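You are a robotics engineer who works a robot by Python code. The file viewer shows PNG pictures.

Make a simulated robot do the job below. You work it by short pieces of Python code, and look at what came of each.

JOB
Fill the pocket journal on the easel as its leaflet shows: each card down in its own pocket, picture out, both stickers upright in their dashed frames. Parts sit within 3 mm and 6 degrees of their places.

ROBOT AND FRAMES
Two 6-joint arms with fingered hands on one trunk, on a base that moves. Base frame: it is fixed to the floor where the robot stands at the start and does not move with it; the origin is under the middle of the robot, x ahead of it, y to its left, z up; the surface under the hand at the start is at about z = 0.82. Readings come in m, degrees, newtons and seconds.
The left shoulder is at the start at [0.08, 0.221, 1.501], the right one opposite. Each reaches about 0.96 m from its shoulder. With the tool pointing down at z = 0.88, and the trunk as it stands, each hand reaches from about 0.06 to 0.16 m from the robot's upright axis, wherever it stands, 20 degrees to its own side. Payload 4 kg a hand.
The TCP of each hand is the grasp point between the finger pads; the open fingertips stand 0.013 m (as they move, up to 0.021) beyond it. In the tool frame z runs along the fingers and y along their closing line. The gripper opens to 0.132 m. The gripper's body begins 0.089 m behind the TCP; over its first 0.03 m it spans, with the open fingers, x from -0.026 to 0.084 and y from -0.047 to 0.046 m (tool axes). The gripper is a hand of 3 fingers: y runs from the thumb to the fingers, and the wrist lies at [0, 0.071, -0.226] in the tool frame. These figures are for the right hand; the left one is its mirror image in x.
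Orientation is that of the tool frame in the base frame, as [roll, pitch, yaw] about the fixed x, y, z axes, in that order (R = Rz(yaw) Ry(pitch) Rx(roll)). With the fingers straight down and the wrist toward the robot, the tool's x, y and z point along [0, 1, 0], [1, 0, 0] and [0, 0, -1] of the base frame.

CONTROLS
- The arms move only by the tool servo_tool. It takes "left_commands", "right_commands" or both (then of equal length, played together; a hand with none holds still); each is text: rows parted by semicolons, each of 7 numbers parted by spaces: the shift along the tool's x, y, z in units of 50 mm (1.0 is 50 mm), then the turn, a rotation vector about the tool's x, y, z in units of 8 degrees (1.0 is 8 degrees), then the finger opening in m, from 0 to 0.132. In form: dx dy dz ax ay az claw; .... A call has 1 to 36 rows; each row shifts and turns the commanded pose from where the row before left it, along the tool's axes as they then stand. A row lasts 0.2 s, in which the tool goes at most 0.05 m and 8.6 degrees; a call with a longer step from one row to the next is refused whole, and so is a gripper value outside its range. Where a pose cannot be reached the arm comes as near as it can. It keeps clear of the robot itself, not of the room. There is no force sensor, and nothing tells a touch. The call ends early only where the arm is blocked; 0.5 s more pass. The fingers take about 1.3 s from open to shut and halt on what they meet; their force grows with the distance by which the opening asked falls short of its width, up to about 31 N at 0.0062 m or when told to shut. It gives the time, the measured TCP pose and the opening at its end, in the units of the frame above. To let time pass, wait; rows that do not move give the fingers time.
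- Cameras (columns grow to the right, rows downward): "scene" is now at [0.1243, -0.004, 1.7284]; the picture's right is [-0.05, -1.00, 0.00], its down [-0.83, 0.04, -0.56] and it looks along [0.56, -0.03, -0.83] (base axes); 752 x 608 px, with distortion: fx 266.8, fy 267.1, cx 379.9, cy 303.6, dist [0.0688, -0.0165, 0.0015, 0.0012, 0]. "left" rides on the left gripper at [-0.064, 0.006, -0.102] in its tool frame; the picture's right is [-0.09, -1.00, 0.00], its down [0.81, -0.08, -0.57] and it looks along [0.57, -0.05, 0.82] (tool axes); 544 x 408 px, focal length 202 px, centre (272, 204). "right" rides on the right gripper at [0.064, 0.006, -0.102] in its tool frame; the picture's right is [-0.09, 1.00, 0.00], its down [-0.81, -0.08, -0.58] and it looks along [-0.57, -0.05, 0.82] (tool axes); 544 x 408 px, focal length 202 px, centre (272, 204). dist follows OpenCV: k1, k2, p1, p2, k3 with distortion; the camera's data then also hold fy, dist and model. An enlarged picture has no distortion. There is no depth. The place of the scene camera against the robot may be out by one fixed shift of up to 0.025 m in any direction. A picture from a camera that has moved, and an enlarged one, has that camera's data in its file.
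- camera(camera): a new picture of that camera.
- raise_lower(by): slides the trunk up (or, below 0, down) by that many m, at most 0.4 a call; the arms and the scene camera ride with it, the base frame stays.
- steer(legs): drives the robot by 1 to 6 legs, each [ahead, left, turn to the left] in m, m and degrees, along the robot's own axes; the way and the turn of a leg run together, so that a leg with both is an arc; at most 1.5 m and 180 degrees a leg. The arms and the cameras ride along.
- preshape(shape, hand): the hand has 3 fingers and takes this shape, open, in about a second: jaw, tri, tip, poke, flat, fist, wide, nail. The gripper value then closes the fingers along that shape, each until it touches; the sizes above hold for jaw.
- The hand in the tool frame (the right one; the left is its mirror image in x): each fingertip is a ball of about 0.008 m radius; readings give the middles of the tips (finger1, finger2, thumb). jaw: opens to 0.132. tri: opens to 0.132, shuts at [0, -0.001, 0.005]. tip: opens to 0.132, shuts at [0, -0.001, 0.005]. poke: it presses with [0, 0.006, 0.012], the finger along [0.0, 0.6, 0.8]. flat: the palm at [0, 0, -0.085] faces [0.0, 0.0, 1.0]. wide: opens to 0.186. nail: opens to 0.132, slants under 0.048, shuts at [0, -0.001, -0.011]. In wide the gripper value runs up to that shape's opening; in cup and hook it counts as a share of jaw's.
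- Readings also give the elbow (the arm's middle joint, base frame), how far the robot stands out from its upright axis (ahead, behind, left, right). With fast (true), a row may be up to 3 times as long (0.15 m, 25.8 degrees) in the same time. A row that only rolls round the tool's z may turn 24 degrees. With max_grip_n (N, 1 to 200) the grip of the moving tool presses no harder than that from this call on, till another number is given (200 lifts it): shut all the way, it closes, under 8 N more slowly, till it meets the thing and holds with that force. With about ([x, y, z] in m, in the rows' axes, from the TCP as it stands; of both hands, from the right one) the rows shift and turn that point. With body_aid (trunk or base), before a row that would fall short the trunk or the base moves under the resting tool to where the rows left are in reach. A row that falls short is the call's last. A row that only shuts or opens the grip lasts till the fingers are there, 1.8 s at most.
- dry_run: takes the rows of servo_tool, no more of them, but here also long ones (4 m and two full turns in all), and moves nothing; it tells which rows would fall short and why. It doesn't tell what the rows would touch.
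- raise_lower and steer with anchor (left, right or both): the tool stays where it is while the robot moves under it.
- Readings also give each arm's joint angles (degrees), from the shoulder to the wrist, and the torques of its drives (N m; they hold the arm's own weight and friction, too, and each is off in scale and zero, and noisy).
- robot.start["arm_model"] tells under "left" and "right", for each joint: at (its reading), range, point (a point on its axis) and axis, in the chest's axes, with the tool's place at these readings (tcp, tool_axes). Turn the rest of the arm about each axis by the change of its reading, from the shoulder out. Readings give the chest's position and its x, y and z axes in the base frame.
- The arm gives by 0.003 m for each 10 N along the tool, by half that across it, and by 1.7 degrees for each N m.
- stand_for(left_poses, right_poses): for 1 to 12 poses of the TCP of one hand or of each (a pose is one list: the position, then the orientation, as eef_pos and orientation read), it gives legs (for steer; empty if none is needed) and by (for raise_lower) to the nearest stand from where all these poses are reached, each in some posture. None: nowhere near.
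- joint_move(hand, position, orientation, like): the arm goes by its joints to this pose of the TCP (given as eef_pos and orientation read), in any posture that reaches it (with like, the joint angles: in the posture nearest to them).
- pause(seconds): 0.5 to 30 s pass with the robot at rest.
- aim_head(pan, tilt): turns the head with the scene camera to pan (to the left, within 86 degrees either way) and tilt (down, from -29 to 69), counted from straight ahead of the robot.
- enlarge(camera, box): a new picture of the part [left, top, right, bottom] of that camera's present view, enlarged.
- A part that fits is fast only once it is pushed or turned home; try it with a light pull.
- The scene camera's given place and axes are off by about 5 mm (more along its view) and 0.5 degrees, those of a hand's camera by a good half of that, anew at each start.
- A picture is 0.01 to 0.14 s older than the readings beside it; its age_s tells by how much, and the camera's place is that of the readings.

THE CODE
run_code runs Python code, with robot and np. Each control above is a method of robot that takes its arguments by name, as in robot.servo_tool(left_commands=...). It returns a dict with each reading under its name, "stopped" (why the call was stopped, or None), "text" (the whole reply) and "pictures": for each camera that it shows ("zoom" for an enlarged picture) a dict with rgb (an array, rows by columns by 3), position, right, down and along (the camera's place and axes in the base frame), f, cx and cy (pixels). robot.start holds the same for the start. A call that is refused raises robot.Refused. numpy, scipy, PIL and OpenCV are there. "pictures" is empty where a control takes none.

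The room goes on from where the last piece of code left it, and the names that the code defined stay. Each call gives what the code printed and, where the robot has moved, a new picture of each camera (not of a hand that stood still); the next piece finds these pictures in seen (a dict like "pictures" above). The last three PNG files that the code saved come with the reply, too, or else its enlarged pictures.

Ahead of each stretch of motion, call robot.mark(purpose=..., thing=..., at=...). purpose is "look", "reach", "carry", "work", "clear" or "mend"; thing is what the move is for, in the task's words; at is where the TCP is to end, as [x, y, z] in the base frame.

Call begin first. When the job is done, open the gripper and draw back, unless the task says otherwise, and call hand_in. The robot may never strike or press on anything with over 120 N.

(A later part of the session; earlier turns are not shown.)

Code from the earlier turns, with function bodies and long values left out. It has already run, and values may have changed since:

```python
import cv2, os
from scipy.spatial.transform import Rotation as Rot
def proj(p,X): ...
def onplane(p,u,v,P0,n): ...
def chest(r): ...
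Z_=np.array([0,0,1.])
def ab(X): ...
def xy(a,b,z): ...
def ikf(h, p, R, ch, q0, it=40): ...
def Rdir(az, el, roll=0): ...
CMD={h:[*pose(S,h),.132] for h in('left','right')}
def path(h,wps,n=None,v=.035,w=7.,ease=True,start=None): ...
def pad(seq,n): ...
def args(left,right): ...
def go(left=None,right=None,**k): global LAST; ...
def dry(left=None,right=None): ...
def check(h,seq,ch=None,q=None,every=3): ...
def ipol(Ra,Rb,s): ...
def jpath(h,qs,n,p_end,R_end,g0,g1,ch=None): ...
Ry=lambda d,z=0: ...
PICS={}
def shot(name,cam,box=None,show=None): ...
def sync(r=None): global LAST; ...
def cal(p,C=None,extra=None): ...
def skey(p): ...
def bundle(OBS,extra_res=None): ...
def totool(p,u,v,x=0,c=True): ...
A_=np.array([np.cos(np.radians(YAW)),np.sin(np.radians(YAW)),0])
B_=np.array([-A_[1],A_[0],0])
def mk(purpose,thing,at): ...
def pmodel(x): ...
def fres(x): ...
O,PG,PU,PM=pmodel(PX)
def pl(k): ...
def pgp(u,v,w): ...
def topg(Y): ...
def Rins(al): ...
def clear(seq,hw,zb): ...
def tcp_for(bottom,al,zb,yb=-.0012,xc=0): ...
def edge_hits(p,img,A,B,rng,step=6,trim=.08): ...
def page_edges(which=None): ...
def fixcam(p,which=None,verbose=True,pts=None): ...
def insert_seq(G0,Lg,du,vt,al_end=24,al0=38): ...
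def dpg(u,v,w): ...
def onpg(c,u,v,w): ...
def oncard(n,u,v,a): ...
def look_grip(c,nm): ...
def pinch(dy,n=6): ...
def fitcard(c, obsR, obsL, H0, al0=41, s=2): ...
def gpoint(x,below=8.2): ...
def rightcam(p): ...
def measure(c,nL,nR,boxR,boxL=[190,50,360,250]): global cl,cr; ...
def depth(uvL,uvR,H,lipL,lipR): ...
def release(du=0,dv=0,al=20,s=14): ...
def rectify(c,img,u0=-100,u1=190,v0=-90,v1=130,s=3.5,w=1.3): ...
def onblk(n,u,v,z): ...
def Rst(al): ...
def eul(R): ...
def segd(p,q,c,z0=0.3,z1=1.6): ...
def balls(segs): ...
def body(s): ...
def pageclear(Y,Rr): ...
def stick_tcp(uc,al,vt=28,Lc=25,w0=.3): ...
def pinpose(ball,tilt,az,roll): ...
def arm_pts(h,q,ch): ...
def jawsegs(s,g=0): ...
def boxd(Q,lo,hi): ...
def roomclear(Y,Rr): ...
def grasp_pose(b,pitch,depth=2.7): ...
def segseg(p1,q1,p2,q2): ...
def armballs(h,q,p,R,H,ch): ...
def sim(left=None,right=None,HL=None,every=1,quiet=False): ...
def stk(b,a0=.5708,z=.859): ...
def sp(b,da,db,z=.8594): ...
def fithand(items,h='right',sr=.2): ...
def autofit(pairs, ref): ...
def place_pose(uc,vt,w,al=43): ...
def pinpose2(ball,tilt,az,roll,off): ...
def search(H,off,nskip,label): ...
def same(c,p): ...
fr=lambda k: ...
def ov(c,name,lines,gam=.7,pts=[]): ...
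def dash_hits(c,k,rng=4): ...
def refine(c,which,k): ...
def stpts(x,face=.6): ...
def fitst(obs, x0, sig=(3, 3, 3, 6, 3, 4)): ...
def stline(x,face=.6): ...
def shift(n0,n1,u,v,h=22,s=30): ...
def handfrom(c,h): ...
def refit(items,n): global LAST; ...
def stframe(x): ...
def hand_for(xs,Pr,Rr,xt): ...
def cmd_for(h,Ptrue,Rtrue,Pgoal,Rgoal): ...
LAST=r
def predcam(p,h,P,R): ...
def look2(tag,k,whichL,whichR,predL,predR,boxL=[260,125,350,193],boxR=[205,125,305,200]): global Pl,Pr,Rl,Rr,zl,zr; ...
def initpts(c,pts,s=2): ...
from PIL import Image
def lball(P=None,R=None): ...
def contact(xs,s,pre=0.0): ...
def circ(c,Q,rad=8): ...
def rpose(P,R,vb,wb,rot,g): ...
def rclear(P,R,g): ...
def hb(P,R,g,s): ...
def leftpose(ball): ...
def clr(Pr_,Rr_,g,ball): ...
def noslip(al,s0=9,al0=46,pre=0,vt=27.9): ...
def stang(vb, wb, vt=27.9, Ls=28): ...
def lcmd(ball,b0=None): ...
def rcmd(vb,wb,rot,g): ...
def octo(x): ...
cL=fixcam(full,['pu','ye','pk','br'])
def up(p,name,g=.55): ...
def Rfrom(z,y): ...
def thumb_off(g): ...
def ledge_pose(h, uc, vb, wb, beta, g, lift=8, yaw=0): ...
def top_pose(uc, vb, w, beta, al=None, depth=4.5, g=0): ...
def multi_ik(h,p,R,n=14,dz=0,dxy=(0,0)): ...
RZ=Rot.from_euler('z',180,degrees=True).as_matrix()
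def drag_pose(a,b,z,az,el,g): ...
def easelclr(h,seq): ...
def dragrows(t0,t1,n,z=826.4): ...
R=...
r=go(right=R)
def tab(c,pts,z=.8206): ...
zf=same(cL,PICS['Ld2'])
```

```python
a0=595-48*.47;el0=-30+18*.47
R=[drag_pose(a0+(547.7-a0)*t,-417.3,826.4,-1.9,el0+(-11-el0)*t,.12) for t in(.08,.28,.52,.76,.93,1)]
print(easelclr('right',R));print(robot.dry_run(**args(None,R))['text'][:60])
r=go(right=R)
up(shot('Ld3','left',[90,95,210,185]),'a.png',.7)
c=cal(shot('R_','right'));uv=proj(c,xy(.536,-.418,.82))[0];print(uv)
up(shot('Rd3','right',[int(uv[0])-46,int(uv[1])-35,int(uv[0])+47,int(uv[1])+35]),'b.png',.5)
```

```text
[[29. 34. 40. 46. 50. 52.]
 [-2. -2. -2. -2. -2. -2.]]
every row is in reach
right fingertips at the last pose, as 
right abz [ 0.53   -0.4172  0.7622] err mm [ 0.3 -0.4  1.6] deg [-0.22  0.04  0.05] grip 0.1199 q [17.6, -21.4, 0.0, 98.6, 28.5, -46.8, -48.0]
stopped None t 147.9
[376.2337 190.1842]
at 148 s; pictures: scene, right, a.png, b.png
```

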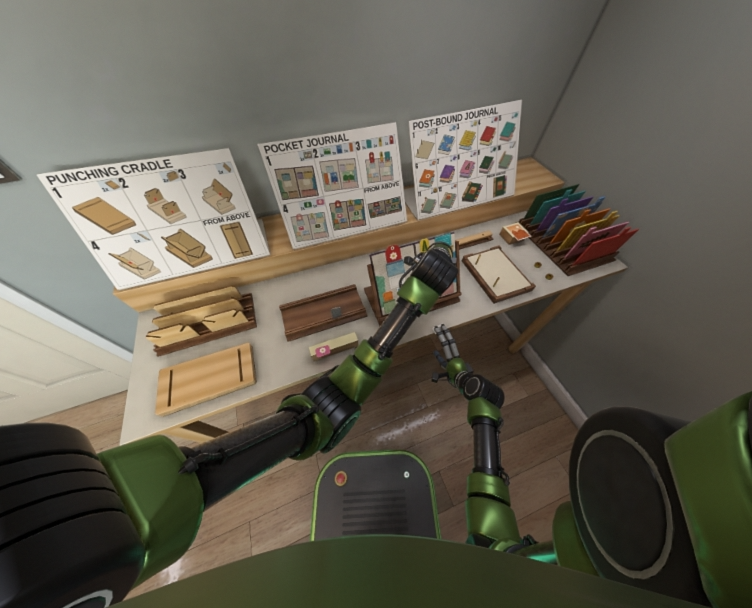

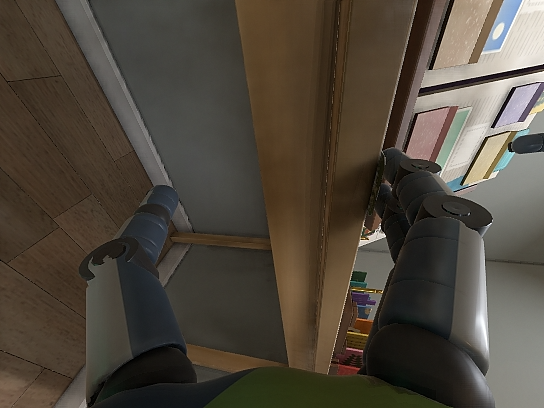

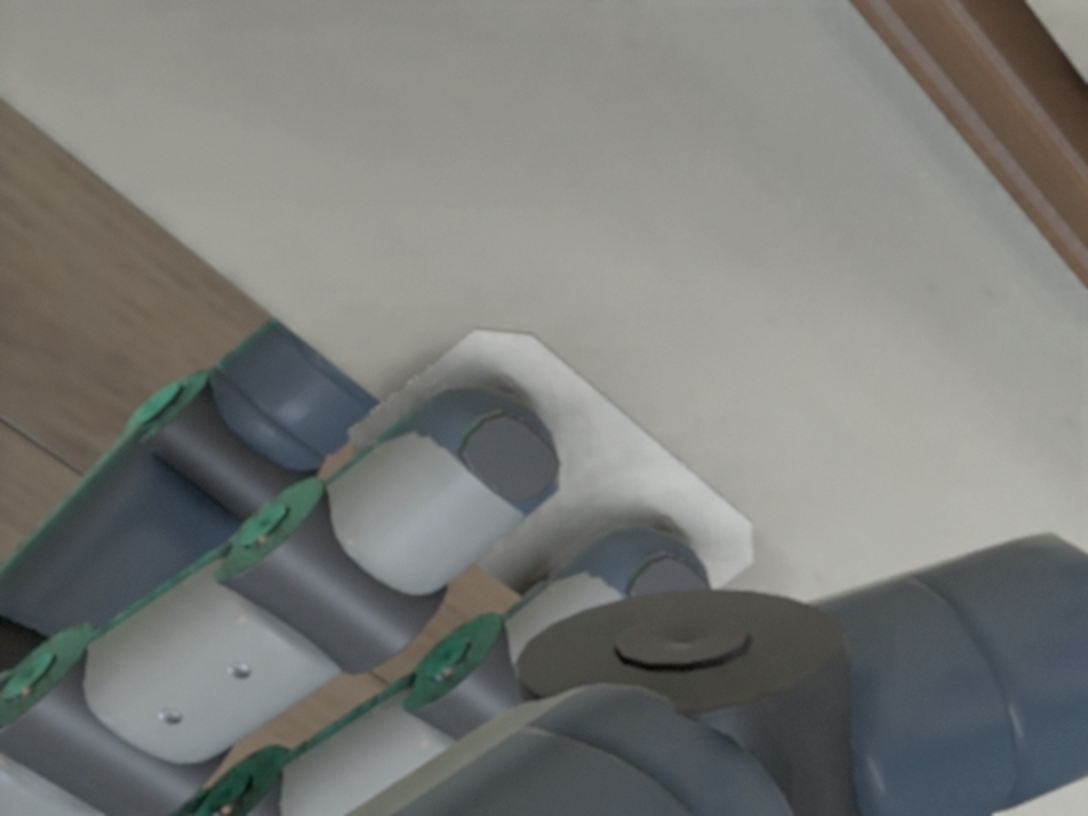

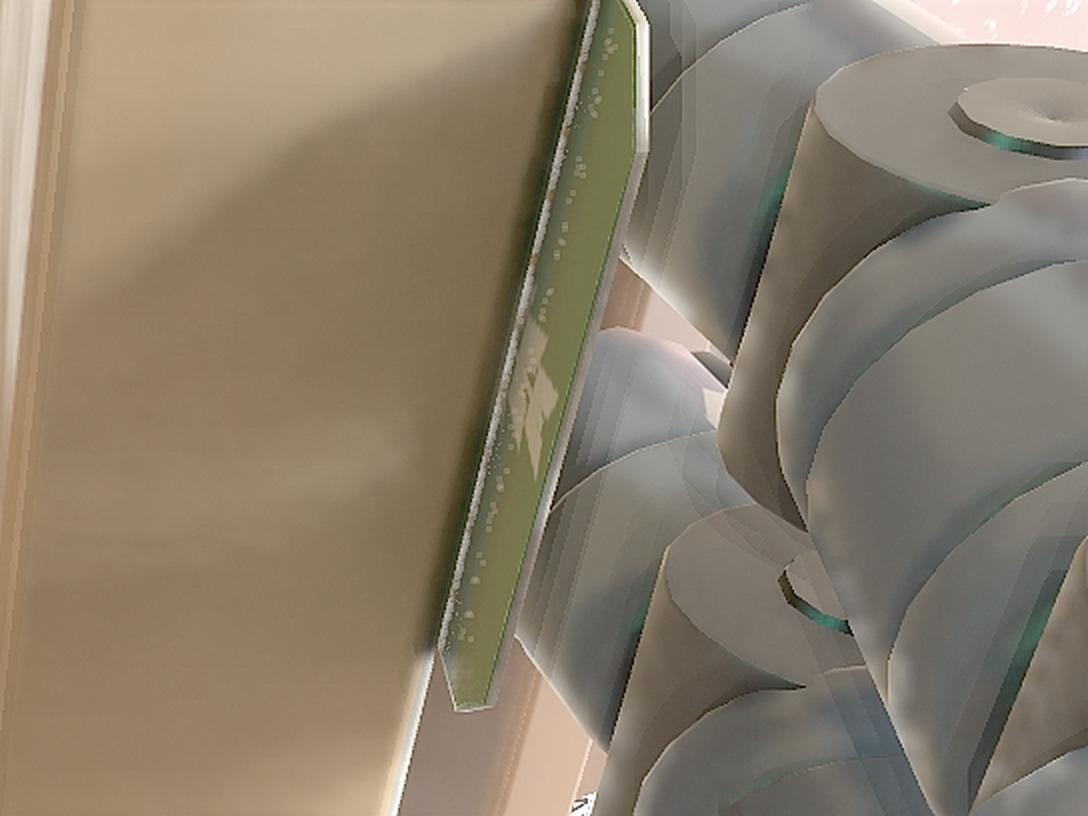

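```python
zf=same(cL,PICS['Ld3'])
print(tab(zf,[(477,329),(530,334),(752,524),(751,563),(349,430),(478,566)]).round(1))
print(tab(zf,[(0,98),(380,402)],.82).round(1))
def rect_plane(c,a0,a1,b0,b1,z,k=20,flip=False):
    A,B=np.meshgrid(np.linspace(a1,a0,int((a1-a0)*k)),np.linspace(b1,b0,int((b1-b0)*k)),indexing='ij')
    X=(A[...,None]*A_+B[...,None]*B_+z*Z_)/1000;uv=proj(c,X.reshape(-1,3)).reshape(*A.shape,2).astype(np.float32)
    return cv2.remap(c['rgb'],uv[...,0],uv[...,1],cv2.INTER_CUBIC)
p=shot('Rd3b','right',[345,150,413,220]);c=cal(p)
im=rect_plane(c,515,560,-445,-392,820.0)
Image.fromarray((255*(im/255.)**.5).astype(np.uint8)).save('a.png')
print(list(PICS.keys()))
```

```text
[[ 556.8 -397.6  820.6]
 [ 560.7 -401.2  820.6]
 [ 561.6 -433.4  820.6]
 [ 557.4 -437.3  820.6]
 [ 537.  -397.9  820.6]
 [ 533.3 -417.9  820.6]]
[[ 541.6 -357.1  820. ]
 [ 541.9 -397.7  820. ]]
['L0a', 'L0b', 'L0c', 'L0d', 'L1', 'R1', 'L1s', 'L1f', 'L1b', 'R1j', 'R1r', 'S1j', 'L1g', 'L2', 'R2', 'R2a', 'R2b', 'L2g', 'R2r', 'L2s', 'L2r', 'z5', 'z6', 'z9', 'za', 'zb', 'z7', 'z10', 'z11', 'zc', 'zd', 'ze', 'z8', 'L2t', 'L2u', 'L3', 'R3', 'L4', 'R4', 'L4t', 'L5', 'R5', 'L6', 'R6', 'L7', 'R7', 'R7z', 'L8', 'R8', 'L9', 'R9', 'L10', 'R10', 'R11', 'L12', 'R12', 'L13', 'R13', 'L14', 'R14', 'R15', 'L16', 'L17', 'R17', 'L18', 'R18', 'R19', 'L20', 'L21', 'R21', 'L22', 'R22', 'R23', 'L24', 'L25', 'R25', 'L26', 'R26', 'R27', 'L27', 'R30', 'R30b', 'R31', 'R31b', 'R32', 'R32b', 'R33', 'R34', 'R35', 'R35b', 'R36', 'R36b', 'R37', 'R37b', 'R38', 'R39', 'R39b', 'R40', 'R40b', 'R41', 'R42', 'R43', 'L43', 'R44', 'L44', 'L44z', 'R44z', 'L45', 'L46', 'R46', 'L47', 'R47', 'Lg5', 'Rg5', 'Lg5b', 'Lg6', 'Rg6', 'left_lost', 'right_lost', 'S_lost', 'L_fall', 'S_fall', 'S_fall2', 'L_fall2', 'S_fall3', 'L_fall3', 'Rn',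 'Rn2', 'Ln', 'Ld1', 'Rd1', 'Ld2', 'Rd2', 'Ld3', 'R_', 'Rd3', 'Rd3b']
at 148 s; pictures: a.png
```

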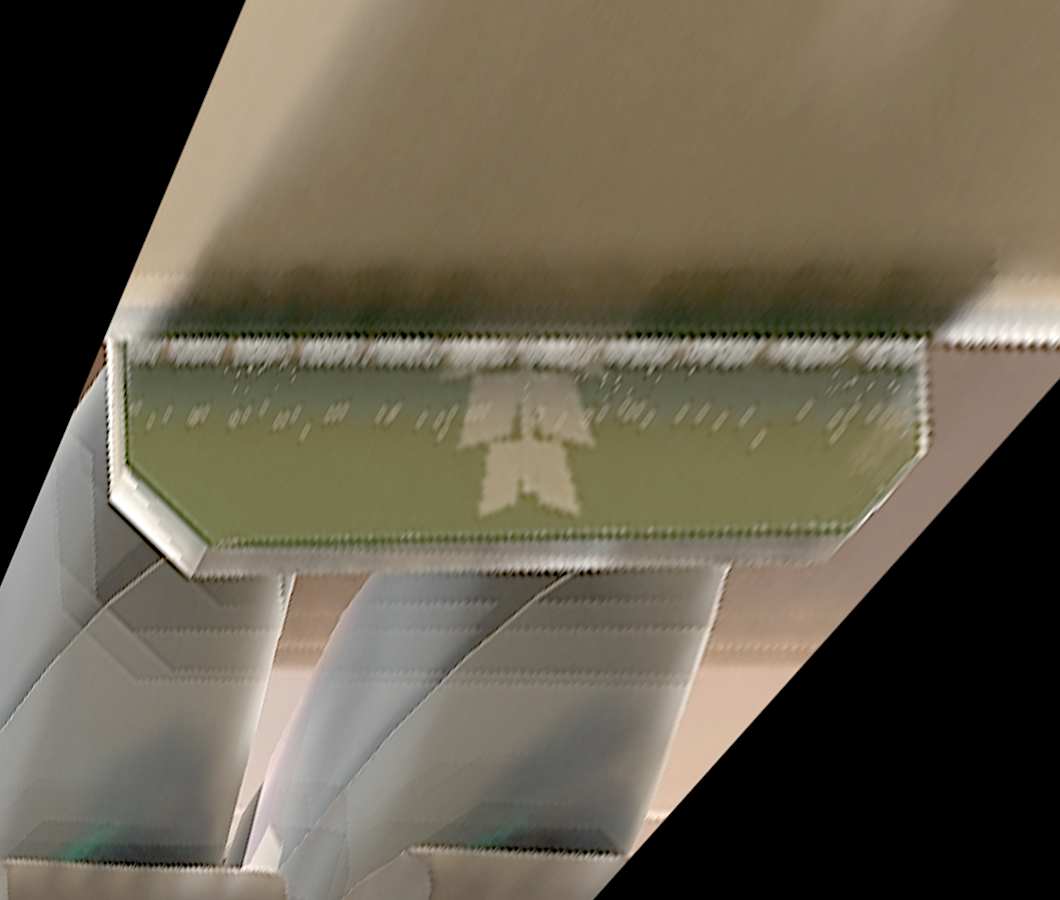

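```python
ims=[]
for k in ['R30','R30b','R31','R31b','R32b','L44z']:
    im=PICS[k]['rgb'];ims.append(np.array(Image.fromarray((255*(im/255.)**.7).astype(np.uint8)).resize((544,408))))
Image.fromarray(np.vstack([np.hstack(ims[:2]),np.hstack(ims[2:4]),np.hstack(ims[4:])])).save('a.png')
shot('S_leaf','scene',[280,188,370,252],'b.png')
```

```text
at 148 s; pictures: a.png, b.png
```

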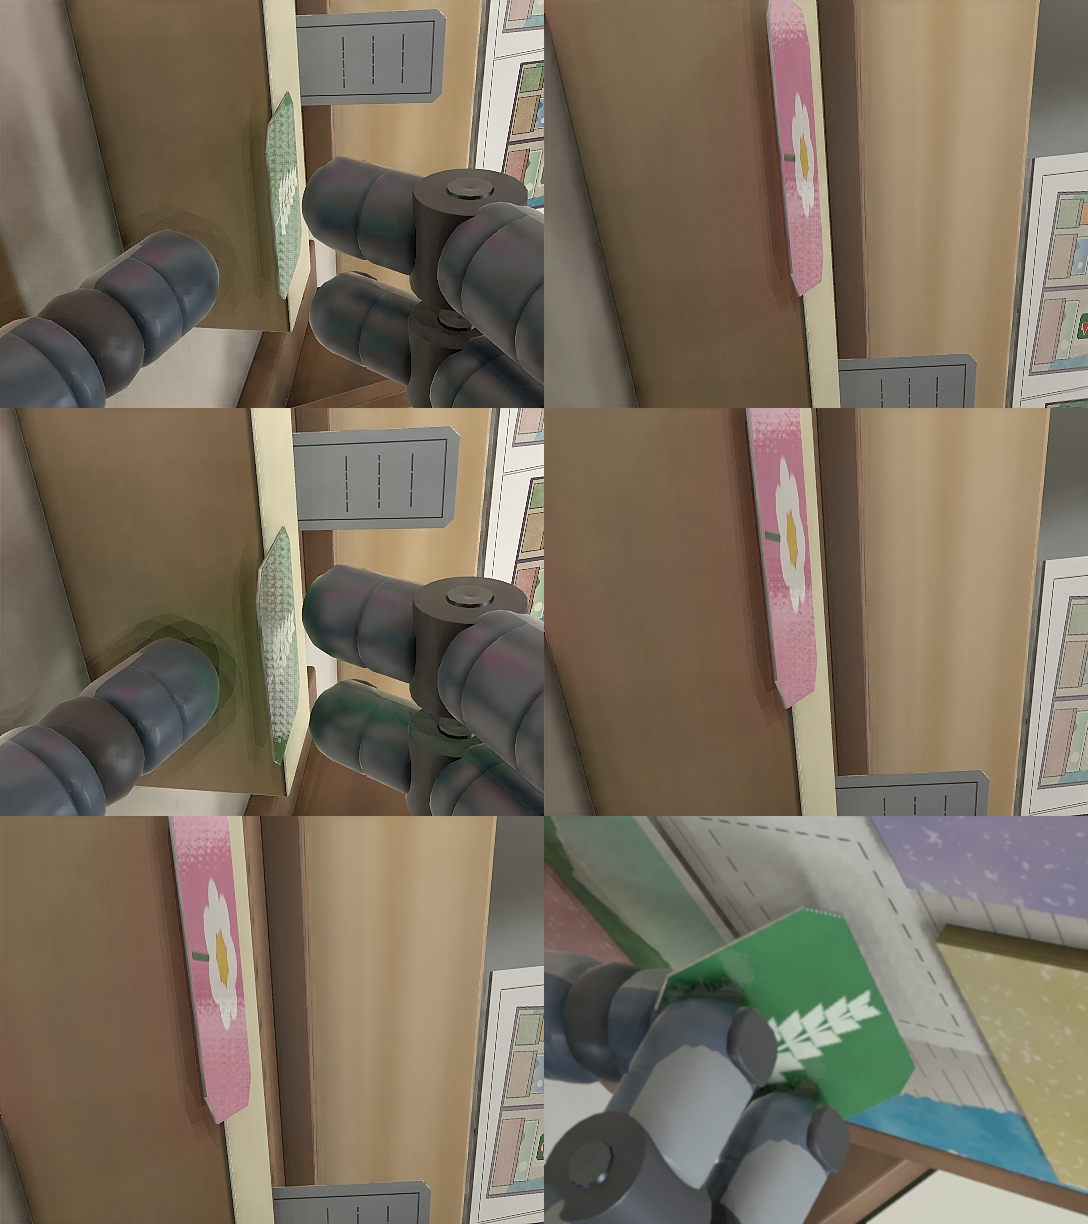

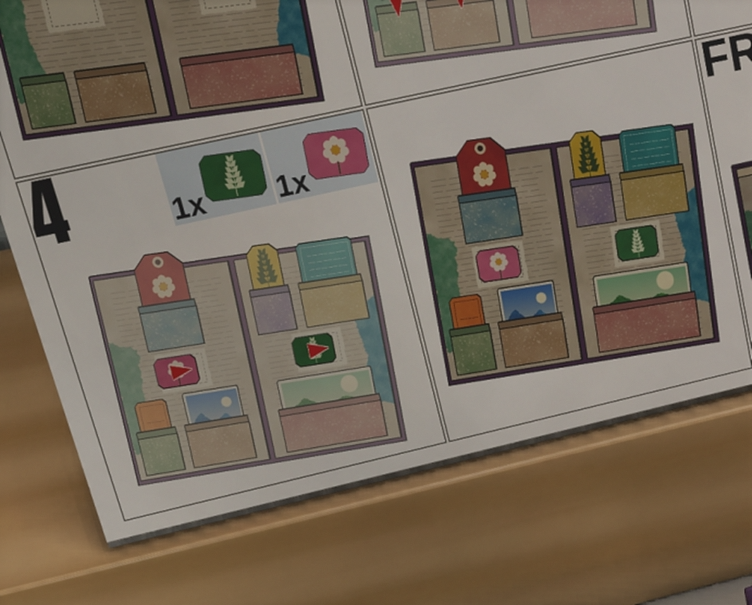

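```python
def top180(uc,vb,w,beta,al=None,depth=4.5,g=0):
    al=beta+5 if al is None else al;b=np.radians(beta);a=np.radians(al)
    R=PG@Rfrom((0,-np.cos(b),-np.sin(b)),(0,-np.sin(b),np.cos(b)))
    mid=pgp(uc,vb+(28-depth)*np.cos(a),w+(28-depth)*np.sin(a))
    return mid-R@np.array([0,-.0019,.0046]),R,g
ch=chest(LAST)
for dz in(0,-.06,-.12):
  print('dz',dz)
  for el in(-18,-28):
    for a in(.531,.50): print(' L pinch',el,a,multi_ik('left',xy(a,-.4175,.822),Rdir(0,el)@RZ,dz=dz))
  for uc in(114.2,-20.3):
    for beta in(45,70,92):
        P=top180(uc,.5,0,beta,50);print(' L top',uc,beta,multi_ik('left',*P[:2],dz=dz))
    P=ledge_pose('right',uc,-3.3,9.5,42,.06,15,0);print(' R ledge',uc,multi_ik('right',*P[:2],dz=dz))
  print(' R pink',multi_ik('right',xy(.5695,-.0518,.861),Rdir(0,-18),dz=dz))
```

```text
dz 0
 L pinch -18 0.531 []
 L pinch -18 0.5 []
 L pinch -28 0.531 []
 L pinch -28 0.5 []
 L top 114.2 45 [(38, [-48, 49, 0, 51, -50, -77, -113]), (34, [-48, 49, 0, 51, 130, 77, 67])]
 L top 114.2 70 [(42, [-54, 43, 0, 51, 102, 73, 83]), (42, [-54, 43, 0, 51, -78, -73, -97])]
 L top 114.2 92 [(32, [-57, 45, 0, 34, 75, 79, 105]), (32, [-57, 44, 0, 34, -105, -78, -75])]
 R ledge 114.2 [(43, [22, 2, 0, 78, 103, -72, -32]), (24, [22, 2, 0, 78, -77, 72, 148])]
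 L top -20.3 45 [(30, [-42, 28, 0, 89, 134, 85, 51]), (30, [-42, 28, 0, 89, -46, -85, -129])]
 L top -20.3 70 [(42, [-49, 20, 0, 89, 108, 73, 66]), (42, [-49, 20, 0, 89, -72, -73, -114])]
 L top -20.3 92 [(44, [-53, 17, 0, 80, 80, 71, 87]), (44, [-53, 17, 0, 80, -100, -71, -93])]
 R ledge -20.3 [(55, [2, -9, 0, 89, 109, -53, -38]), (30, [2, -9, 0, 89, -71, 53, 142])]
 R pink [(38, [-61, -8, 0, 108, -22, -77, 44]), (6, [-61, -8, 0, 108, 158, 77, -136])]
dz -0.06
 L pinch -18 0.531 []
 L pinch -18 0.5 []
 L pinch -28 0.531 [(24, [-69, 34, 0, 38, 78, 91, 107]), (24, [-69, 34, 0, 38, -102, -91, -73])]
 L pinch -28 0.5 [(21, [-72, 34, 0, 39, 79, 94, 107]), (21, [-73, 34, 0, 39, -101, -94, -73])]
 L top 114.2 45 [(32, [-48, 51, 0, 58, 131, 83, 61]), (32, [-48, 51, 0, 58, -49, -83, -119])]
 L top 114.2 70 [(39, [-54, 43, 0, 60, 104, 76, 73]), (39, [-54, 43, 0, 60, -76, -76, -107])]
 L top 114.2 92 [(40, [-57, 41, 0, 51, 78, 75, 92]), (40, [-57, 41, 0, 51, -102, -75, -88])]
 R ledge 114.2 [(45, [22, 0, 0, 90, 100, -70, -21]), (13, [22, 0, 0, 90, -80, 70, 159])]
 L top -20.3 45 [(25, [-42, 32, 0, 93, 135, 90, 45]), (25, [-42, 32, 0, 93, -45, -90, -135])]
 L top -20.3 70 [(39, [-49, 23, 0, 95, 110, 76, 57]), (39, [-49, 23, 0, 95, -70, -76, -123])]
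 L top -20.3 92 [(46, [-53, 17, 0, 89, 83, 69, 77]), (46, [-53, 17, 0, 89, -97, -69, -103])]
 R ledge -20.3 [(46, [2, -11, 0, 101, 102, -51, -25]), (17, [2, -11, 0, 101, -78, 51, 155])]
 R pink [(29, [-61, -6, 0, 117, -21, -86, 40]), (5, [-61, -6, 0, 117, 159, 86, -140])]
dz -0.12
 L pinch -18 0.531 [(22, [-70, 32, 0, 45, 68, 93, 102]), (22, [-70, 32, 0, 45, -112, -93, -78])]
 L pinch -18 0.5 [(20, [-73, 32, 0, 46, 69, 95, 101]), (20, [-73, 32, 0, 46, -111, -95, -79])]
 L pinch -28 0.531 [(27, [-69, 30, 0, 57, 78, 88, 94]), (27, [-69, 30, 0, 57, -102, -88, -86])]
 L pinch -28 0.5 [(24, [-72, 30, 0, 57, 78, 91, 93]), (24, [-72, 30, 0, 57, -102, -91, -87])]
 L top 114.2 45 [(28, [-48, 55, 0, 61, 132, 87, 55]), (28, [-48, 55, 0, 61, -48, -87, -125])]
 L top 114.2 70 [(37, [-54, 46, 0, 66, 106, 78, 65]), (37, [-54, 46, 0, 66, -74, -78, -115])]
 L top 114.2 92 [(41, [-57, 41, 0, 60, 81, 74, 81]), (41, [-57, 41, 0, 60, -99, -74, -98])]
 R ledge 114.2 [(47, [22, 0, 0, 100, 96, -68, -11]), (3, [22, 0, 0, 100, -84, 68, 169])]
 L top -20.3 45 [(19, [-42, 37, 0, 96, 134, 96, 40]), (19, [-42, 37, 0, 96, -46, -96, -140])]
 L top -20.3 70 [(36, [-49, 27, 0, 100, 112, 79, 49]), (36, [-49, 27, 0, 100, -68, -79, -131])]
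 L top -20.3 92 [(47, [-53, 20, 0, 95, 87, 68, 67]), (47, [-53, 20, 0, 95, -93, -68, -113])]
 R ledge -20.3 [(36, [2, -11, 0, 111, 93, -49, -12]), (4, [2, -11, 0, 111, -86, 49, 168])]
 R pink [(19, [-61, -3, 0, 124, -21, -96, 36]), (5, [-61, -3, 0, 124, 159, 96, -144])]
at 148 s; pictures: none, as the robot has not moved
```

```python
R=[drag_pose(547.7-3.2*t,-417.3,826.4,-1.9-1.5*t,-11,.12) for t in(.3,.75,1)]
r=go(right=R)
p=shot('Ld4','left',[110,125,190,185]);up(p,'a.png',.7)
```

```text
right abz [ 0.5269 -0.4157  0.7612] err mm [0.1 0.6 0.6] deg [-0.24  0.14  0.05] grip 0.1197 q [16.8, -22.3, 0.0, 99.1, 27.2, -45.5, -45.5]
stopped None t 148.9
at 149 s; pictures: scene, right, a.png
```

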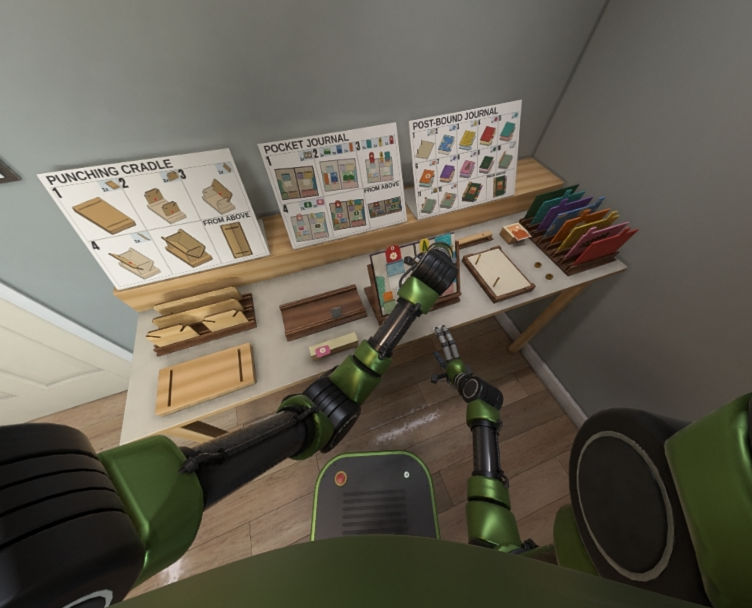

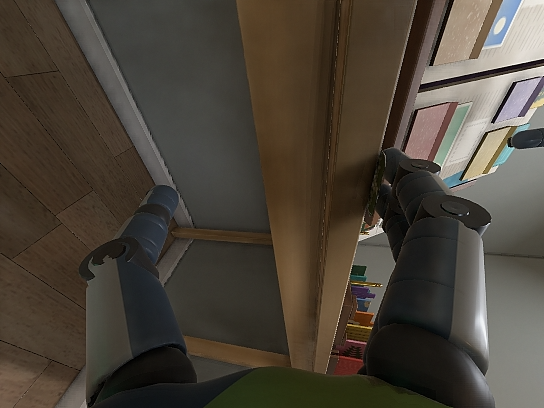

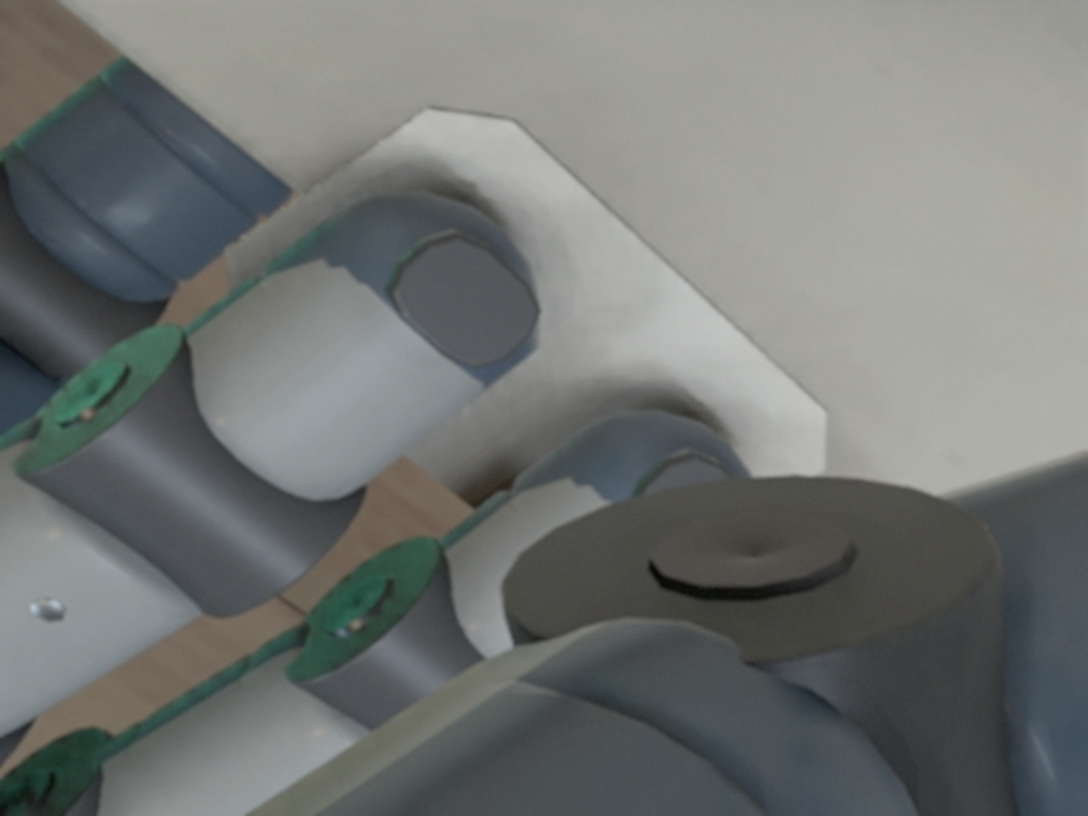

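```python
zf=same(cL,PICS['Ld4'])
print(tab(zf,[(430,108),(514,119),(827,411),(824,470),(223,252),(409,457),(474,508)]).round(1))
print(tab(zf,[(55,0),(292,190)],.82).round(1))
DZ=.11
def sh(P,dz): return (P[0]+Z_*dz,P[1],P[2])
Lpre=(xy(.495,-.4175,.823),Rdir(0,-18)@RZ,.018)
Rled=ledge_pose('right',114.2,-3.3,9.5,42,.09,12,0)
print(ab(Rled[0]),Rled[1].T@np.array([A_,B_,Z_]).T)
Rwait=(Rled[0]+xy(-.075,-.07,-.02),Rled[1],.09)
rl=drag_pose(544,-417.3,836,-3.4,-11,.12);rl2=drag_pose(520,-425,870,-3.4,-11,.11)
R=path('right',[rl,rl2,(xy(.50,-.52,.93),ipol(rl[1],Rwait[1],.5),.09),sh(Rwait,DZ)],v=.035)
L=path('left',[(xy(.585,-.41,.985),ipol(CMD['left'][1],Lpre[1],.3),.04),sh(Lpre,DZ)],v=.03)
print(len(L),len(R))
L=[tuple(CMD['left'])]*6+L
sim(L,R,every=2)
print(robot.dry_run(**args(L,R))['text'][:900])
```

```text
[[ 554.7 -398.3  820.6]
 [ 558.6 -402.3  820.6]
 [ 557.5 -434.2  820.6]
 [ 553.2 -438.2  820.6]
 [ 534.5 -397.6  820.6]
 [ 530.1 -417.3  820.6]
 [ 530.  -423.5  820.6]]
[[ 541.8 -378.9  820. ]
 [ 541.9 -397.2  820. ]]
[ 0.6533 -0.5064  0.9424] [[-0.2958  0.1534  0.9429]
 [-0.1764 -0.9788  0.1039]
 [ 0.9388 -0.1356  0.3166]]
11 17
row, arm-arm, Lpage, Rpage, Rtable, Rblock, Lmargin, Rmargin, ikerr
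[[  0 118  22 543   5 222  23  44   0]
 [  2  99  22  38  36 245  23  37   0]
 [  4  93  22  38  33 280  23  36   0]
 [  6 112  28 142  35 311  24  30   0]
 [  8 109  52  86  62 328  37  22   0]
 [ 10  78  52  67  96 339  47  18   0]
 [ 12  45  52  47 127 352  40  19   0]
 [ 14 -46 134  51 150 368  28  23   0]
 [ 16 -77  43  50 154 377  18  26   0]]
min [  0.  -76.8  21.9  37.7   5.5 221.6  18.3  18.2   0. ] ql [ -73.   33.    0.   42. -111.  -97.  -77.] qr [ 39.   3.   0.  92. 100. -89. -12.]
left hand would fall short: row 15, 16 (row 15: the arm would meet the other arm; short by 0.01 m and 4.0 degrees; the last pose is in reach with the trunk moved by -0.05 m; with body_aid the robot looks for a place from which the rows are in reach)
right hand would fall short: row 2, 3, 15, 16 (row 2: the arm would meet the robot's body; short by 0.02 m and 0.0 degrees; another posture of the arm reaches the last pose; with body_aid the robot looks for a place from which the rows are in reach)
left fingertips at the last pose, as now bent (base frame): [[0.59, -0.234, 0.896], [0.597, -0.257, 0.896], [0.615, -0.238, 0.97]]
right fingertips at the last pose, as now bent (base frame): [[0.738, -0.434, 1.053], [0.746, -0.436, 1.03], [0.723, -0.3, 1.026]]
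at 149 s; pictures: scene
```

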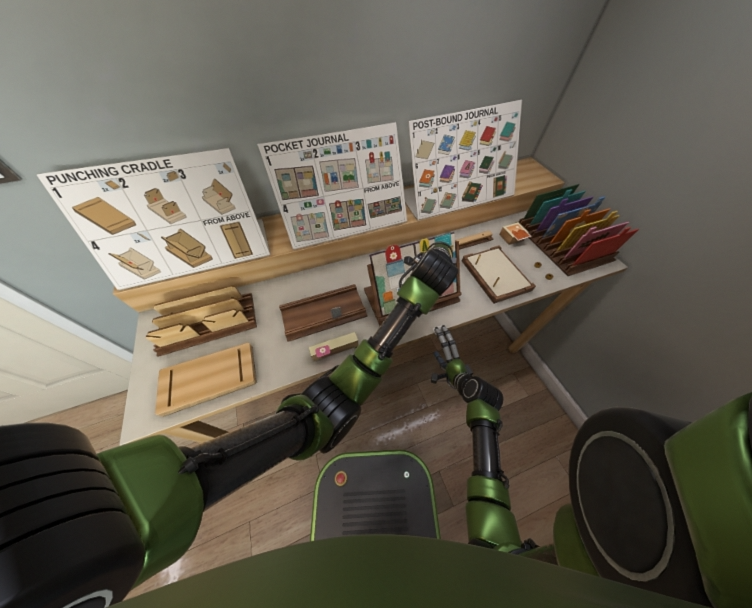

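```python
for dz in(0,.06):
  print('dz',dz)
  for el in(-18,-25):
    for a in(.531,.50): print(' R pinch',el,a,multi_ik('right',xy(a,-.418,.822),Rdir(-2,el)@RZ,dz=dz))
  for uc in(114.2,-20.3):
    for beta in(45,70,92):
        P=top180(uc,.5,0,beta,50);print(' R top',uc,beta,multi_ik('right',*P[:2],dz=dz))
    for beta,yaw in((42,10),(42,25),(42,40),(50,25)):
        P=ledge_pose('left',uc,-3.3,9.5,beta,.09,12,yaw);print(' L ledge',uc,beta,yaw,multi_ik('left',*P[:2],dz=dz))
  print(' L pink',multi_ik('left',xy(.5695,-.0518,.861),Rdir(0,-18),dz=dz))
```

```text
dz 0
 R pinch -18 0.531 [(34, [21, -21, 0, 89, -42, 57, -138]), (26, [22, -21, 0, 89, 138, -57, 42])]
 R pinch -18 0.5 [(38, [28, -24, 0, 91, -47, 62, -134]), (31, [28, -24, 0, 91, 133, -62, 46])]
 R pinch -25 0.531 [(42, [21, -23, 0, 96, -51, 49, -130]), (35, [21, -23, 0, 96, 129, -49, 50])]
 R pinch -25 0.5 [(40, [27, -26, 0, 98, -55, 54, -126]), (39, [27, -26, 0, 98, 125, -54, 54])]
 R top 114.2 45 [(12, [5, 15, 0, 109, 20, -73, 160]), (4, [6, 15, 0, 109, -160, 73, -20])]
 R top 114.2 70 [(30, [10, 1, 0, 114, 42, -45, 142]), (26, [10, 1, 0, 114, -138, 45, -38])]
 R top 114.2 92 [(40, [13, -6, 0, 107, 95, -31, 92]), (40, [13, -6, 0, 107, -85, 31, -88])]
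 L ledge 114.2 42 10 [(48, [-53, 24, 0, 50, 60, 39, 9]), (1, [-53, 24, 0, 50, -120, -39, -171])]
 L ledge 114.2 42 25 [(57, [-50, 17, 0, 67, 83, 22, -25]), (17, [-50, 17, 0, 67, -97, -22, 155])]
 L ledge 114.2 42 40 [(61, [-46, 13, 0, 78, -40, -19, 89]), (24, [-46, 13, 0, 78, 140, 19, -91])]
 L ledge 114.2 50 25 [(56, [-51, 17, 0, 70, 105, 28, -41]), (32, [-51, 17, 0, 70, -75, -28, 140])]
 R top -20.3 45 [(-3, [-12, 11, 0, 116, 5, -72, 175]), (-11, [-12, 11, 0, 116, -175, 72, -5])]
 R top -20.3 70 [(3, [-11, -5, 0, 120, 12, -37, 169]), (-3, [-11, -5, 0, 120, -167, 37, -11])]
 R top -20.3 92 [(34, [-10, -13, 0, 113, 99, -8, 83]), (34, [-10, -13, 0, 113, -81, 8, -98])]
 L ledge -20.3 42 10 [(60, [-47, 1, 0, 81, 66, 30, 1]), (-7, [-47, 1, 0, 81, -114, -30, -179])]
 L ledge -20.3 42 25 [(56, [-42, -3, 0, 91, 97, 14, -40]), (32, [-42, -3, 0, 91, -83, -14, 140])]
 L ledge -20.3 42 40 [(48, [-36, -5, 0, 99, -9, -18, 57]), (-7, [-36, -5, 0, 99, 171, 18, -123])]
 L ledge -20.3 50 25 [(50, [-44, -2, 0, 95, -60, -23, 122]), (44, [-44, -2, 0, 95, 120, 23, -58])]
 L pink [(25, [-44, -25, 0, 122, -28, -81, 62]), (12, [-44, -25, 0, 122, 152, 81, -118])]
dz 0.06
 R pinch -18 0.531 [(27, [22, -16, 0, 73, -39, 65, -145]), (23, [22, -16, 0, 73, 141, -65, 35])]
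 R pinch -18 0.5 [(30, [28, -19, 0, 75, -44, 69, -142]), (28, [28, -19, 0, 75, 136, -69, 38])]
 R pinch -25 0.531 [(33, [21, -18, 0, 81, -45, 55, -139]), (29, [21, -18, 0, 81, 135, -55, 41])]
 R pinch -25 0.5 [(36, [27, -21, 0, 83, -50, 60, -136]), (34, [27, -21, 0, 83, 130, -60, 44])]
 R top 114.2 45 [(16, [6, 12, 0, 103, 22, -64, 156]), (6, [6, 12, 0, 103, -158, 64, -24])]
 R top 114.2 70 [(41, [10, -1, 0, 106, 50, -38, 131]), (34, [10, -1, 0, 106, -130, 38, -49])]
 R top 114.2 92 [(50, [13, -6, 0, 97, 111, -33, 73]), (50, [13, -6, 0, 97, -69, 33, -107])]
 L ledge 114.2 42 10 []
 L ledge 114.2 42 25 [(48, [-50, 21, 0, 50, 57, 27, 4]), (-4, [-50, 21, 0, 50, -123, -27, -176])]
 L ledge 114.2 42 40 [(57, [-46, 15, 0, 65, 107, 13, -57]), (49, [-46, 15, 0, 65, -73, -13, 123])]
 L ledge 114.2 50 25 [(53, [-51, 20, 0, 55, 82, 27, -15]), (7, [-51, 20, 0, 55, -98, -27, 165])]
 R top -20.3 45 [(-2, [-12, 7, 0, 110, 6, -62, 174]), (-10, [-12, 7, 0, 110, -174, 62, -6])]
 R top -20.3 70 [(8, [-11, -7, 0, 112, 17, -27, 164]), (1, [-11, -7, 0, 112, -163, 27, -16])]
 R top -20.3 92 [(29, [-10, -13, 0, 103, -36, 14, -143]), (20, [-10, -13, 0, 103, 144, -14, 37])]
 L ledge -20.3 42 10 [(60, [-47, 5, 0, 66, 51, 36, 19]), (11, [-47, 5, 0, 66, -129, -36, -161])]
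 L ledge -20.3 42 25 [(65, [-42, -1, 0, 78, 59, 17, -1]), (-7, [-42, -1, 0, 78, -121, -17, 179])]
 L ledge -20.3 42 40 [(59, [-36, -4, 0, 88, -19, -8, 67]), (3, [-36, -4, 0, 88, 161, 8, -113])]
 L ledge -20.3 50 25 [(63, [-44, -1, 0, 83, 95, 20, -31]), (23, [-44, -1, 0, 83, -85, -20, 149])]
 L pink [(36, [-44, -25, 0, 111, -29, -73, 67]), (13, [-44, -25, 0, 111, 151, 73, -113])]
at 149 s; pictures: none, as the robot has not moved
```

```python
Hj=lambda s,g: balls(jawsegs(s,g))
def pairclr(L_,R_,ql,qr,c):
    ql,el=ikf('left',*L_[:2],c,np.array(ql,float));qr,er=ikf('right',*R_[:2],c,np.array(qr,float))
    Yl,rl_=armballs('left',ql,*L_[:2],Hj(-1,L_[2]),c);Yr,rr_=armballs('right',qr,*R_[:2],Hj(1,R_[2]),c)
    return round((np.linalg.norm(Yl[:,None]-Yr[None],axis=2)-rl_[:,None]-rr_[None]).min()*1000),ql.round(0),qr.round(0),round(el,1),round(er,1)
for s in(.12,.16,.2):
    d=-B_*s;c=(ch[0]+d,ch[1]);print('shift',s)
    for Rw in[(Rled[0]+xy(-.05,-.09,0),Rled[1],.09),(Rled[0]+xy(-.03,-.16,0.01),Rled[1],.09),(xy(.58,-.66,.95),Rdir(-10,0,45),.09)]:
        print('  ',pairclr(Lpre,Rw,[-70,32,0,45,-112,-93,-78],[30,0,0,90,90,-70,-30],c))
    print('  top',pairclr(top180(114.2,.5,0,45),Rled,[-48,49,0,51,-50,-77,-113],[22,2,0,78,103,-72,-32],c))
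    print('  pink',multi_ik('right',xy(.5695,-.0518,.861),Rdir(0,-18),dxy=d[:2]))
```

```text
shift 0.12
   (7, array([ -74.,   17.,    0.,   49., -109., -101.,  -68.]), array([ 26.,  -5.,   0.,  85., 102., -79., -29.]), np.float64(0.1), np.float64(0.0))
   (38, array([ -74.,   17.,    0.,   49., -109., -101.,  -68.]), array([ 31.,   5.,   0.,  75., 101., -83., -27.]), np.float64(0.1), np.float64(0.0))
   (47, array([ -74.,   17.,    0.,   49., -109., -101.,  -68.]), array([ 34.,  -6.,   0., 106.,  60., -80., -20.]), np.float64(0.1), np.float64(0.0))
  top (6, array([ -43.,   30.,    0.,   86.,  -46.,  -84., -128.]), array([  8.,  -6.,   0.,  86., 107., -62., -34.]), np.float64(0.1), np.float64(0.0))
  pink [(34, [-73, 6, 0, 93, -26, -81, 55]), (10, [-73, 6, 0, 93, 154, 80, -125])]
shift 0.16
   (21, array([ -74.,    9.,    0.,   60., -110., -100.,  -71.]), array([ 21.,  -9.,   0.,  89., 104., -74., -30.]), np.float64(0.1), np.float64(0.0))
   (46, array([ -74.,    9.,    0.,   60., -110., -100.,  -71.]), array([ 27.,   0.,   0.,  81., 102., -79., -27.]), np.float64(0.1), np.float64(0.1))
   (59, array([ -74.,    9.,    0.,   60., -110., -100.,  -71.]), array([ 29., -10.,   0., 111.,  58., -76., -18.]), np.float64(0.1), np.float64(0.0))
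  top (6, array([ -41.,   25.,    0.,   94.,  -45.,  -85., -131.]), array([  2.,  -9.,   0.,  89., 109., -56., -36.]), np.float64(0.0), np.float64(0.0))
  pink [(31, [-76, 11, 0, 86, -27, -80, 59]), (11, [-76, 11, 0, 86, 153, 80, -121])]
shift 0.2
   (41, array([ -74.,    2.,    0.,   68., -110.,  -99.,  -72.]), array([ 15., -12.,   0.,  92., 105., -68., -32.]), np.float64(0.0), np.float64(0.0))
   (59, array([ -74.,    2.,    0.,   68., -110.,  -99.,  -72.]), array([ 23.,  -4.,   0.,  86., 103., -75., -28.]), np.float64(0.0), np.float64(0.0))
   (75, array([ -74.,    2.,    0.,   68., -110.,  -99.,  -72.]), array([ 24., -15.,   0., 114.,  57., -71., -15.]), np.float64(0.0), np.float64(0.1))
  top (6, array([ -38.,   20.,    0.,  102.,  -43.,  -85., -135.]), array([ -5., -10.,   0.,  90., 113., -49., -39.]), np.float64(0.0), np.float64(0.1))
  pink [(28, [-79, 17, 0, 78, -28, -80, 62]), (12, [-79, 17, 0, 78, 152, 80, -118])]
at 149 s; pictures: none, as the robot has not moved
```

```python
S=.16
def em(P): return (P[0]+B_*S,P[1],P[2])
Rw=(xy(.585,-.63,.945),Rdir(-5,5,55),.09)
print(np.degrees(Rot.from_matrix(Rw[1].T@Rled[1]).magnitude()),np.degrees(Rot.from_matrix(Rw[1].T@CMD['right'][1]).magnitude()))
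rl=drag_pose(545.1,-417.3,834,-3.4,-11,.12);rl2=drag_pose(540,-420,865,-3.4,-11,.11)
R=path('right',[rl,rl2,(xy(.545,-.445,.89),ipol(rl[1],Rw[1],.4),.09),em(Rw)],v=.03)
Lp=(xy(.5305,-.418,.822),Rdir(-2,-18)@RZ,.018);Lpre=(xy(.505,-.417,.823),Rdir(-2,-18)@RZ,.018)
L0=path('left',[(xy(.60,-.30,1.0),ipol(CMD['left'][1],Lpre[1],.15),.04)],n=len(R))
sim(L0,R,every=2);print(easelclr('right',R))
print(robot.dry_run(**args(L0,R))['text'][:500])
L=path('left',[em((xy(.53,-.43,.90),ipol(CMD['left'][1],Lpre[1],.7),.025)),em(Lpre),em(Lp)],v=.03,start=L0[-1])
print(len(R),len(L))
print(robot.dry_run(**args(L0+L,R))['text'][:700])
```

```text
31.20950048446668 57.20658329550266
row, arm-arm, Lpage, Rpage, Rtable, Rblock, Lmargin, Rmargin, ikerr
[[  0 119  23 542   4 221  23  44   0]
 [  2  88  32  38  16 227  22  38   0]
 [  4  76  42  93  -8 242  22  34   0]
 [  6 101  50  94  28 261  22  35   0]
 [  8 106  44  55  55 258  22  37   0]
 [ 10 121  44  49  74 256  22  37   0]]
min [  0.   76.   23.4  37.7  -8.  221.2  21.6  34.2   0. ] ql [ -44.    9.    0.  118.  -30.  -64. -150.] qr [ 29. -10.   0. 105.  71. -77. -22.]
[[54. 57. 62. 69. 64. 53. 44. 37. 37. 41. 45. 47.]
 [ 4. 17. 17.  9. -2. 13. 29. 43. 56. 67. 74. 76.]]
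right hand would fall short: row 2, 3, 4, 5 (row 2: the arm would meet the robot's body; short by 0.005 m and 0.0 degrees; another posture of the arm reaches the last pose; with body_aid the robot looks for a place from which the rows are in reach)
left fingertips at the last pose, as now bent (base frame): [[0.636, -0.081, 0.977], [0.63, -0.105, 0.978], [0.699, -0.106, 1.016]]
right fingertips at the last pose, as now bent (base frame): [[0.713, -0.313, 0.994], [0.718, -0.326, 0.974], [0.696, -
12 11
right hand would fall short: row 2, 3, 4, 5 (row 2: the arm would meet the robot's body; short by 0.005 m and 0.0 degrees; another posture of the arm reaches the last pose; with body_aid the robot looks for a place from which the rows are in reach)
left fingertips at the last pose, as now bent (base frame): [[0.574, -0.07, 0.785], [0.581, -0.094, 0.785], [0.599, -0.076, 0.858]]
right fingertips at the last pose, as now bent (base frame): [[0.713, -0.313, 0.994], [0.718, -0.326, 0.974], [0.696, -0.209, 0.906]]
at 149 s; pictures: scene
```

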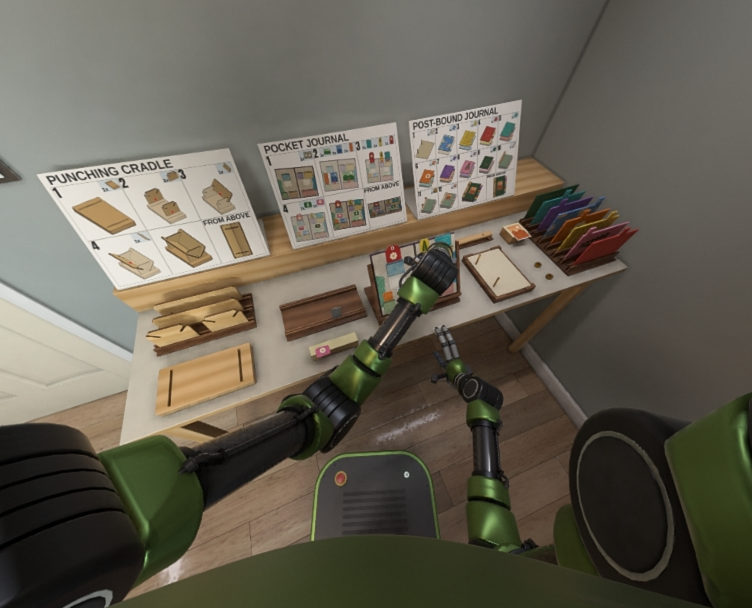

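```python
def stclr(h,seq):
    s=1 if h=='right' else -1;o=[]
    for p,R,g in seq:
        Y,ra=hb(p,R,g,s);Q=np.stack([Y@A_,Y@B_,Y[:,2]],1);o.append(((boxd(Q,[.5295,-.439,.82],[.559,-.397,.8206])-ra)*1000).min())
    return np.round(o)
rl=drag_pose(545.1,-417.3,834,-3.4,-11,.12)
for name,W in dict(
  a=[rl,drag_pose(558,-425,848,-3.4,-14,.11),drag_pose(562,-470,880,-3.4,-22,.08),drag_pose(566,-478,925,-4,-20,.05),em(Rw)],
  b=[rl,drag_pose(556,-420,848,-1,-16,.115),drag_pose(566,-465,885,3,-28,.09),drag_pose(575,-478,935,3,-22,.06),em(Rw)],
  c=[rl,drag_pose(556,-420,848,2,-14,.115),drag_pose(560,-465,880,10,-20,.085),drag_pose(570,-478,930,10,-16,.055),em(Rw)]).items():
    R=path('right',W,v=.028);print(name,len(R));print(easelclr('right',R));print(stclr('right',R));print(robot.dry_run(**args(None,R))['text'][:150])
```

```text
a 17
[[54. 44. 38. 39. 43. 56. 57. 52. 48. 45. 43. 42. 42. 43. 45. 46. 47.]
 [ 4.  9.  6.  9.  6. 10. 36. 43. 49. 54. 58. 62. 65. 69. 72. 75. 76.]]
[ 3. 16. 29. 42. 28. 30. 47. 51. 53. 56. 58. 61. 64. 68. 72. 74. 75.]
every row is in reach
right fingertips at the last pose, as now bent (base frame): [[0.713, -0.313, 0.994], [0.718, -0.326, 0.974], [0.696, -0.209, 0.
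b 17
[[54. 45. 39. 39. 42. 58. 54. 49. 45. 42. 40. 40. 40. 42. 44. 46. 47.]
 [ 4. 15. 16. 19. 14. 11. 37. 44. 49. 54. 58. 62. 65. 68. 72. 75. 76.]]
[ 4. 17. 32. 45. 29. 33. 52. 55. 57. 59. 60. 62. 64. 68. 71. 74. 75.]
every row is in reach
right fingertips at the last pose, as now bent (base frame): [[0.714, -0.313, 0.994], [0.718, -0.326, 0.974], [0.696, -0.209, 0.
c 17
[[54. 46. 40. 41. 43. 56. 50. 46. 42. 40. 39. 39. 40. 42. 44. 46. 47.]
 [ 4. 11.  9. 10.  5.  4. 32. 39. 45. 50. 54. 58. 62. 67. 71. 75. 76.]]
[ 4. 16. 29. 41. 34. 33. 50. 54. 55. 56. 57. 59. 62. 66. 71. 74. 75.]
every row is in reach
right fingertips at the last pose, as now bent (base frame): [[0.713, -0.313, 0.994], [0.718, -0.326, 0.974], [0.696, -0.209, 0.
at 149 s; pictures: scene
```

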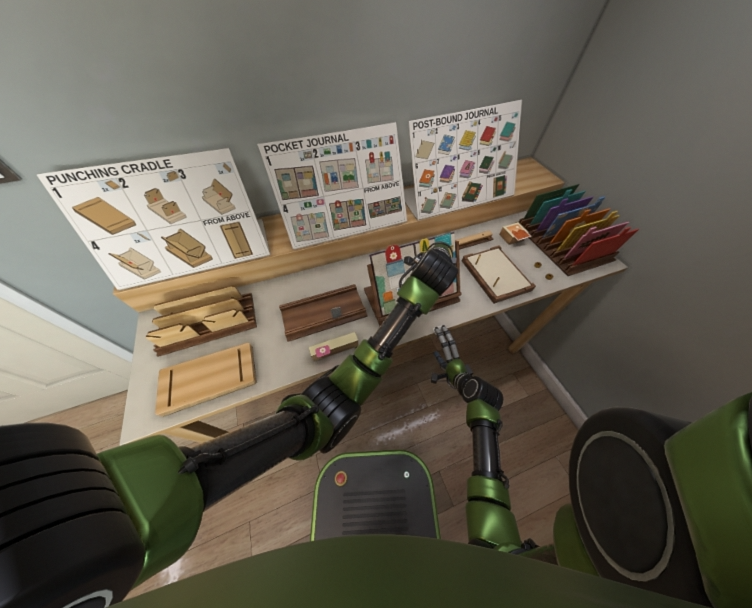

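```python
Rw=(xy(.59,-.635,.965),Rdir(-5,5,55),.09)
lift=[drag_pose(544.9,-417.3,828,-3.4,-11,.12),drag_pose(545.3,-417.3,831.5,-3.4,-11,.12)]
R=lift+path('right',[drag_pose(553,-419,848,-1,-16,.115),drag_pose(564,-465,885,3,-28,.09),drag_pose(575,-478,940,3,-22,.06),em(Rw)],v=.028,start=lift[-1])
L=path('left',[(xy(.565,-.265,.955),ipol(CMD['left'][1],Lpre[1],.5),.03)],n=len(R)-3)
L=[tuple(CMD['left'])]*3+L
sim(L,R,every=3);print(easelclr('right',R));print(stclr('right',R))
t=robot.dry_run(**args(L,R))['text'];print(t[:200])
if t.startswith('every'):
    mk('mend','green fern sticker',R[-1][0]);r=go(left=L,right=R)
    shot('S_e','scene',[405,295,485,360],'a.png')
```

```text
row, arm-arm, Lpage, Rpage, Rtable, Rblock, Lmargin, Rmargin, ikerr
[[  0 123  22 541   0 222  23  44   0]
 [  3  94  23 537  23 224  23  41   0]
 [  6  69  37  65   7 269  27  28   0]
 [  9  84  50  71  51 287  33  24   0]
 [ 12 103  50  63  71 302  37  25   0]
 [ 15 128  44  56  87 281  34  30   0]
 [ 18 131  44  51  96 264  33  36   0]]
min [  0.   68.8  21.9  51.3  -0.5 221.2  22.6  23.9   0. ] ql [ -57.   -4.    0.  114.  -73.  -59. -117.] qr [ 28.  -9.   0. 107.  70. -79. -19.]
[[54. 54. 52. 46. 42. 41. 47. 63. 54. 50. 47. 47. 48. 50. 54. 58. 62. 64. 64.]
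 [-0.  3.  8. 18. 20. 22. 13. 18. 42. 51. 59. 66. 72. 77. 82. 87. 92. 95. 96.]]
[-1.  2.  8. 22. 36. 41. 27. 36. 56. 62. 66. 70. 73. 78. 82. 87. 91. 94. 95.]
every row is in reach
left fingertips at the last pose, as now bent (base frame): [[0.597, -0.063, 0.925], [0.596, -0.087, 0.924], [0.649, -0.077, 0.981]]
right fingertips at the last pose, as now ben
left abz [ 0.5649 -0.2632  0.9557] err mm [-0.7  1.7  0.7] deg [-0.12  0.23  0.08] grip 0.0312 q [-57.4, -4.1, 0.0, 114.9, -72.9, -60.0, -116.8]
right abz [ 0.5896 -0.475   0.9658] err mm [-0.3 -0.1  0.8] deg [-0.27  0.19  0.24] grip 0.09 q [29.1, -9.5, 0.0, 107.9, 70.0, -79.5, -18.7]
stopped None t 153.2
at 153 s; pictures: scene, right, left, a.png
```

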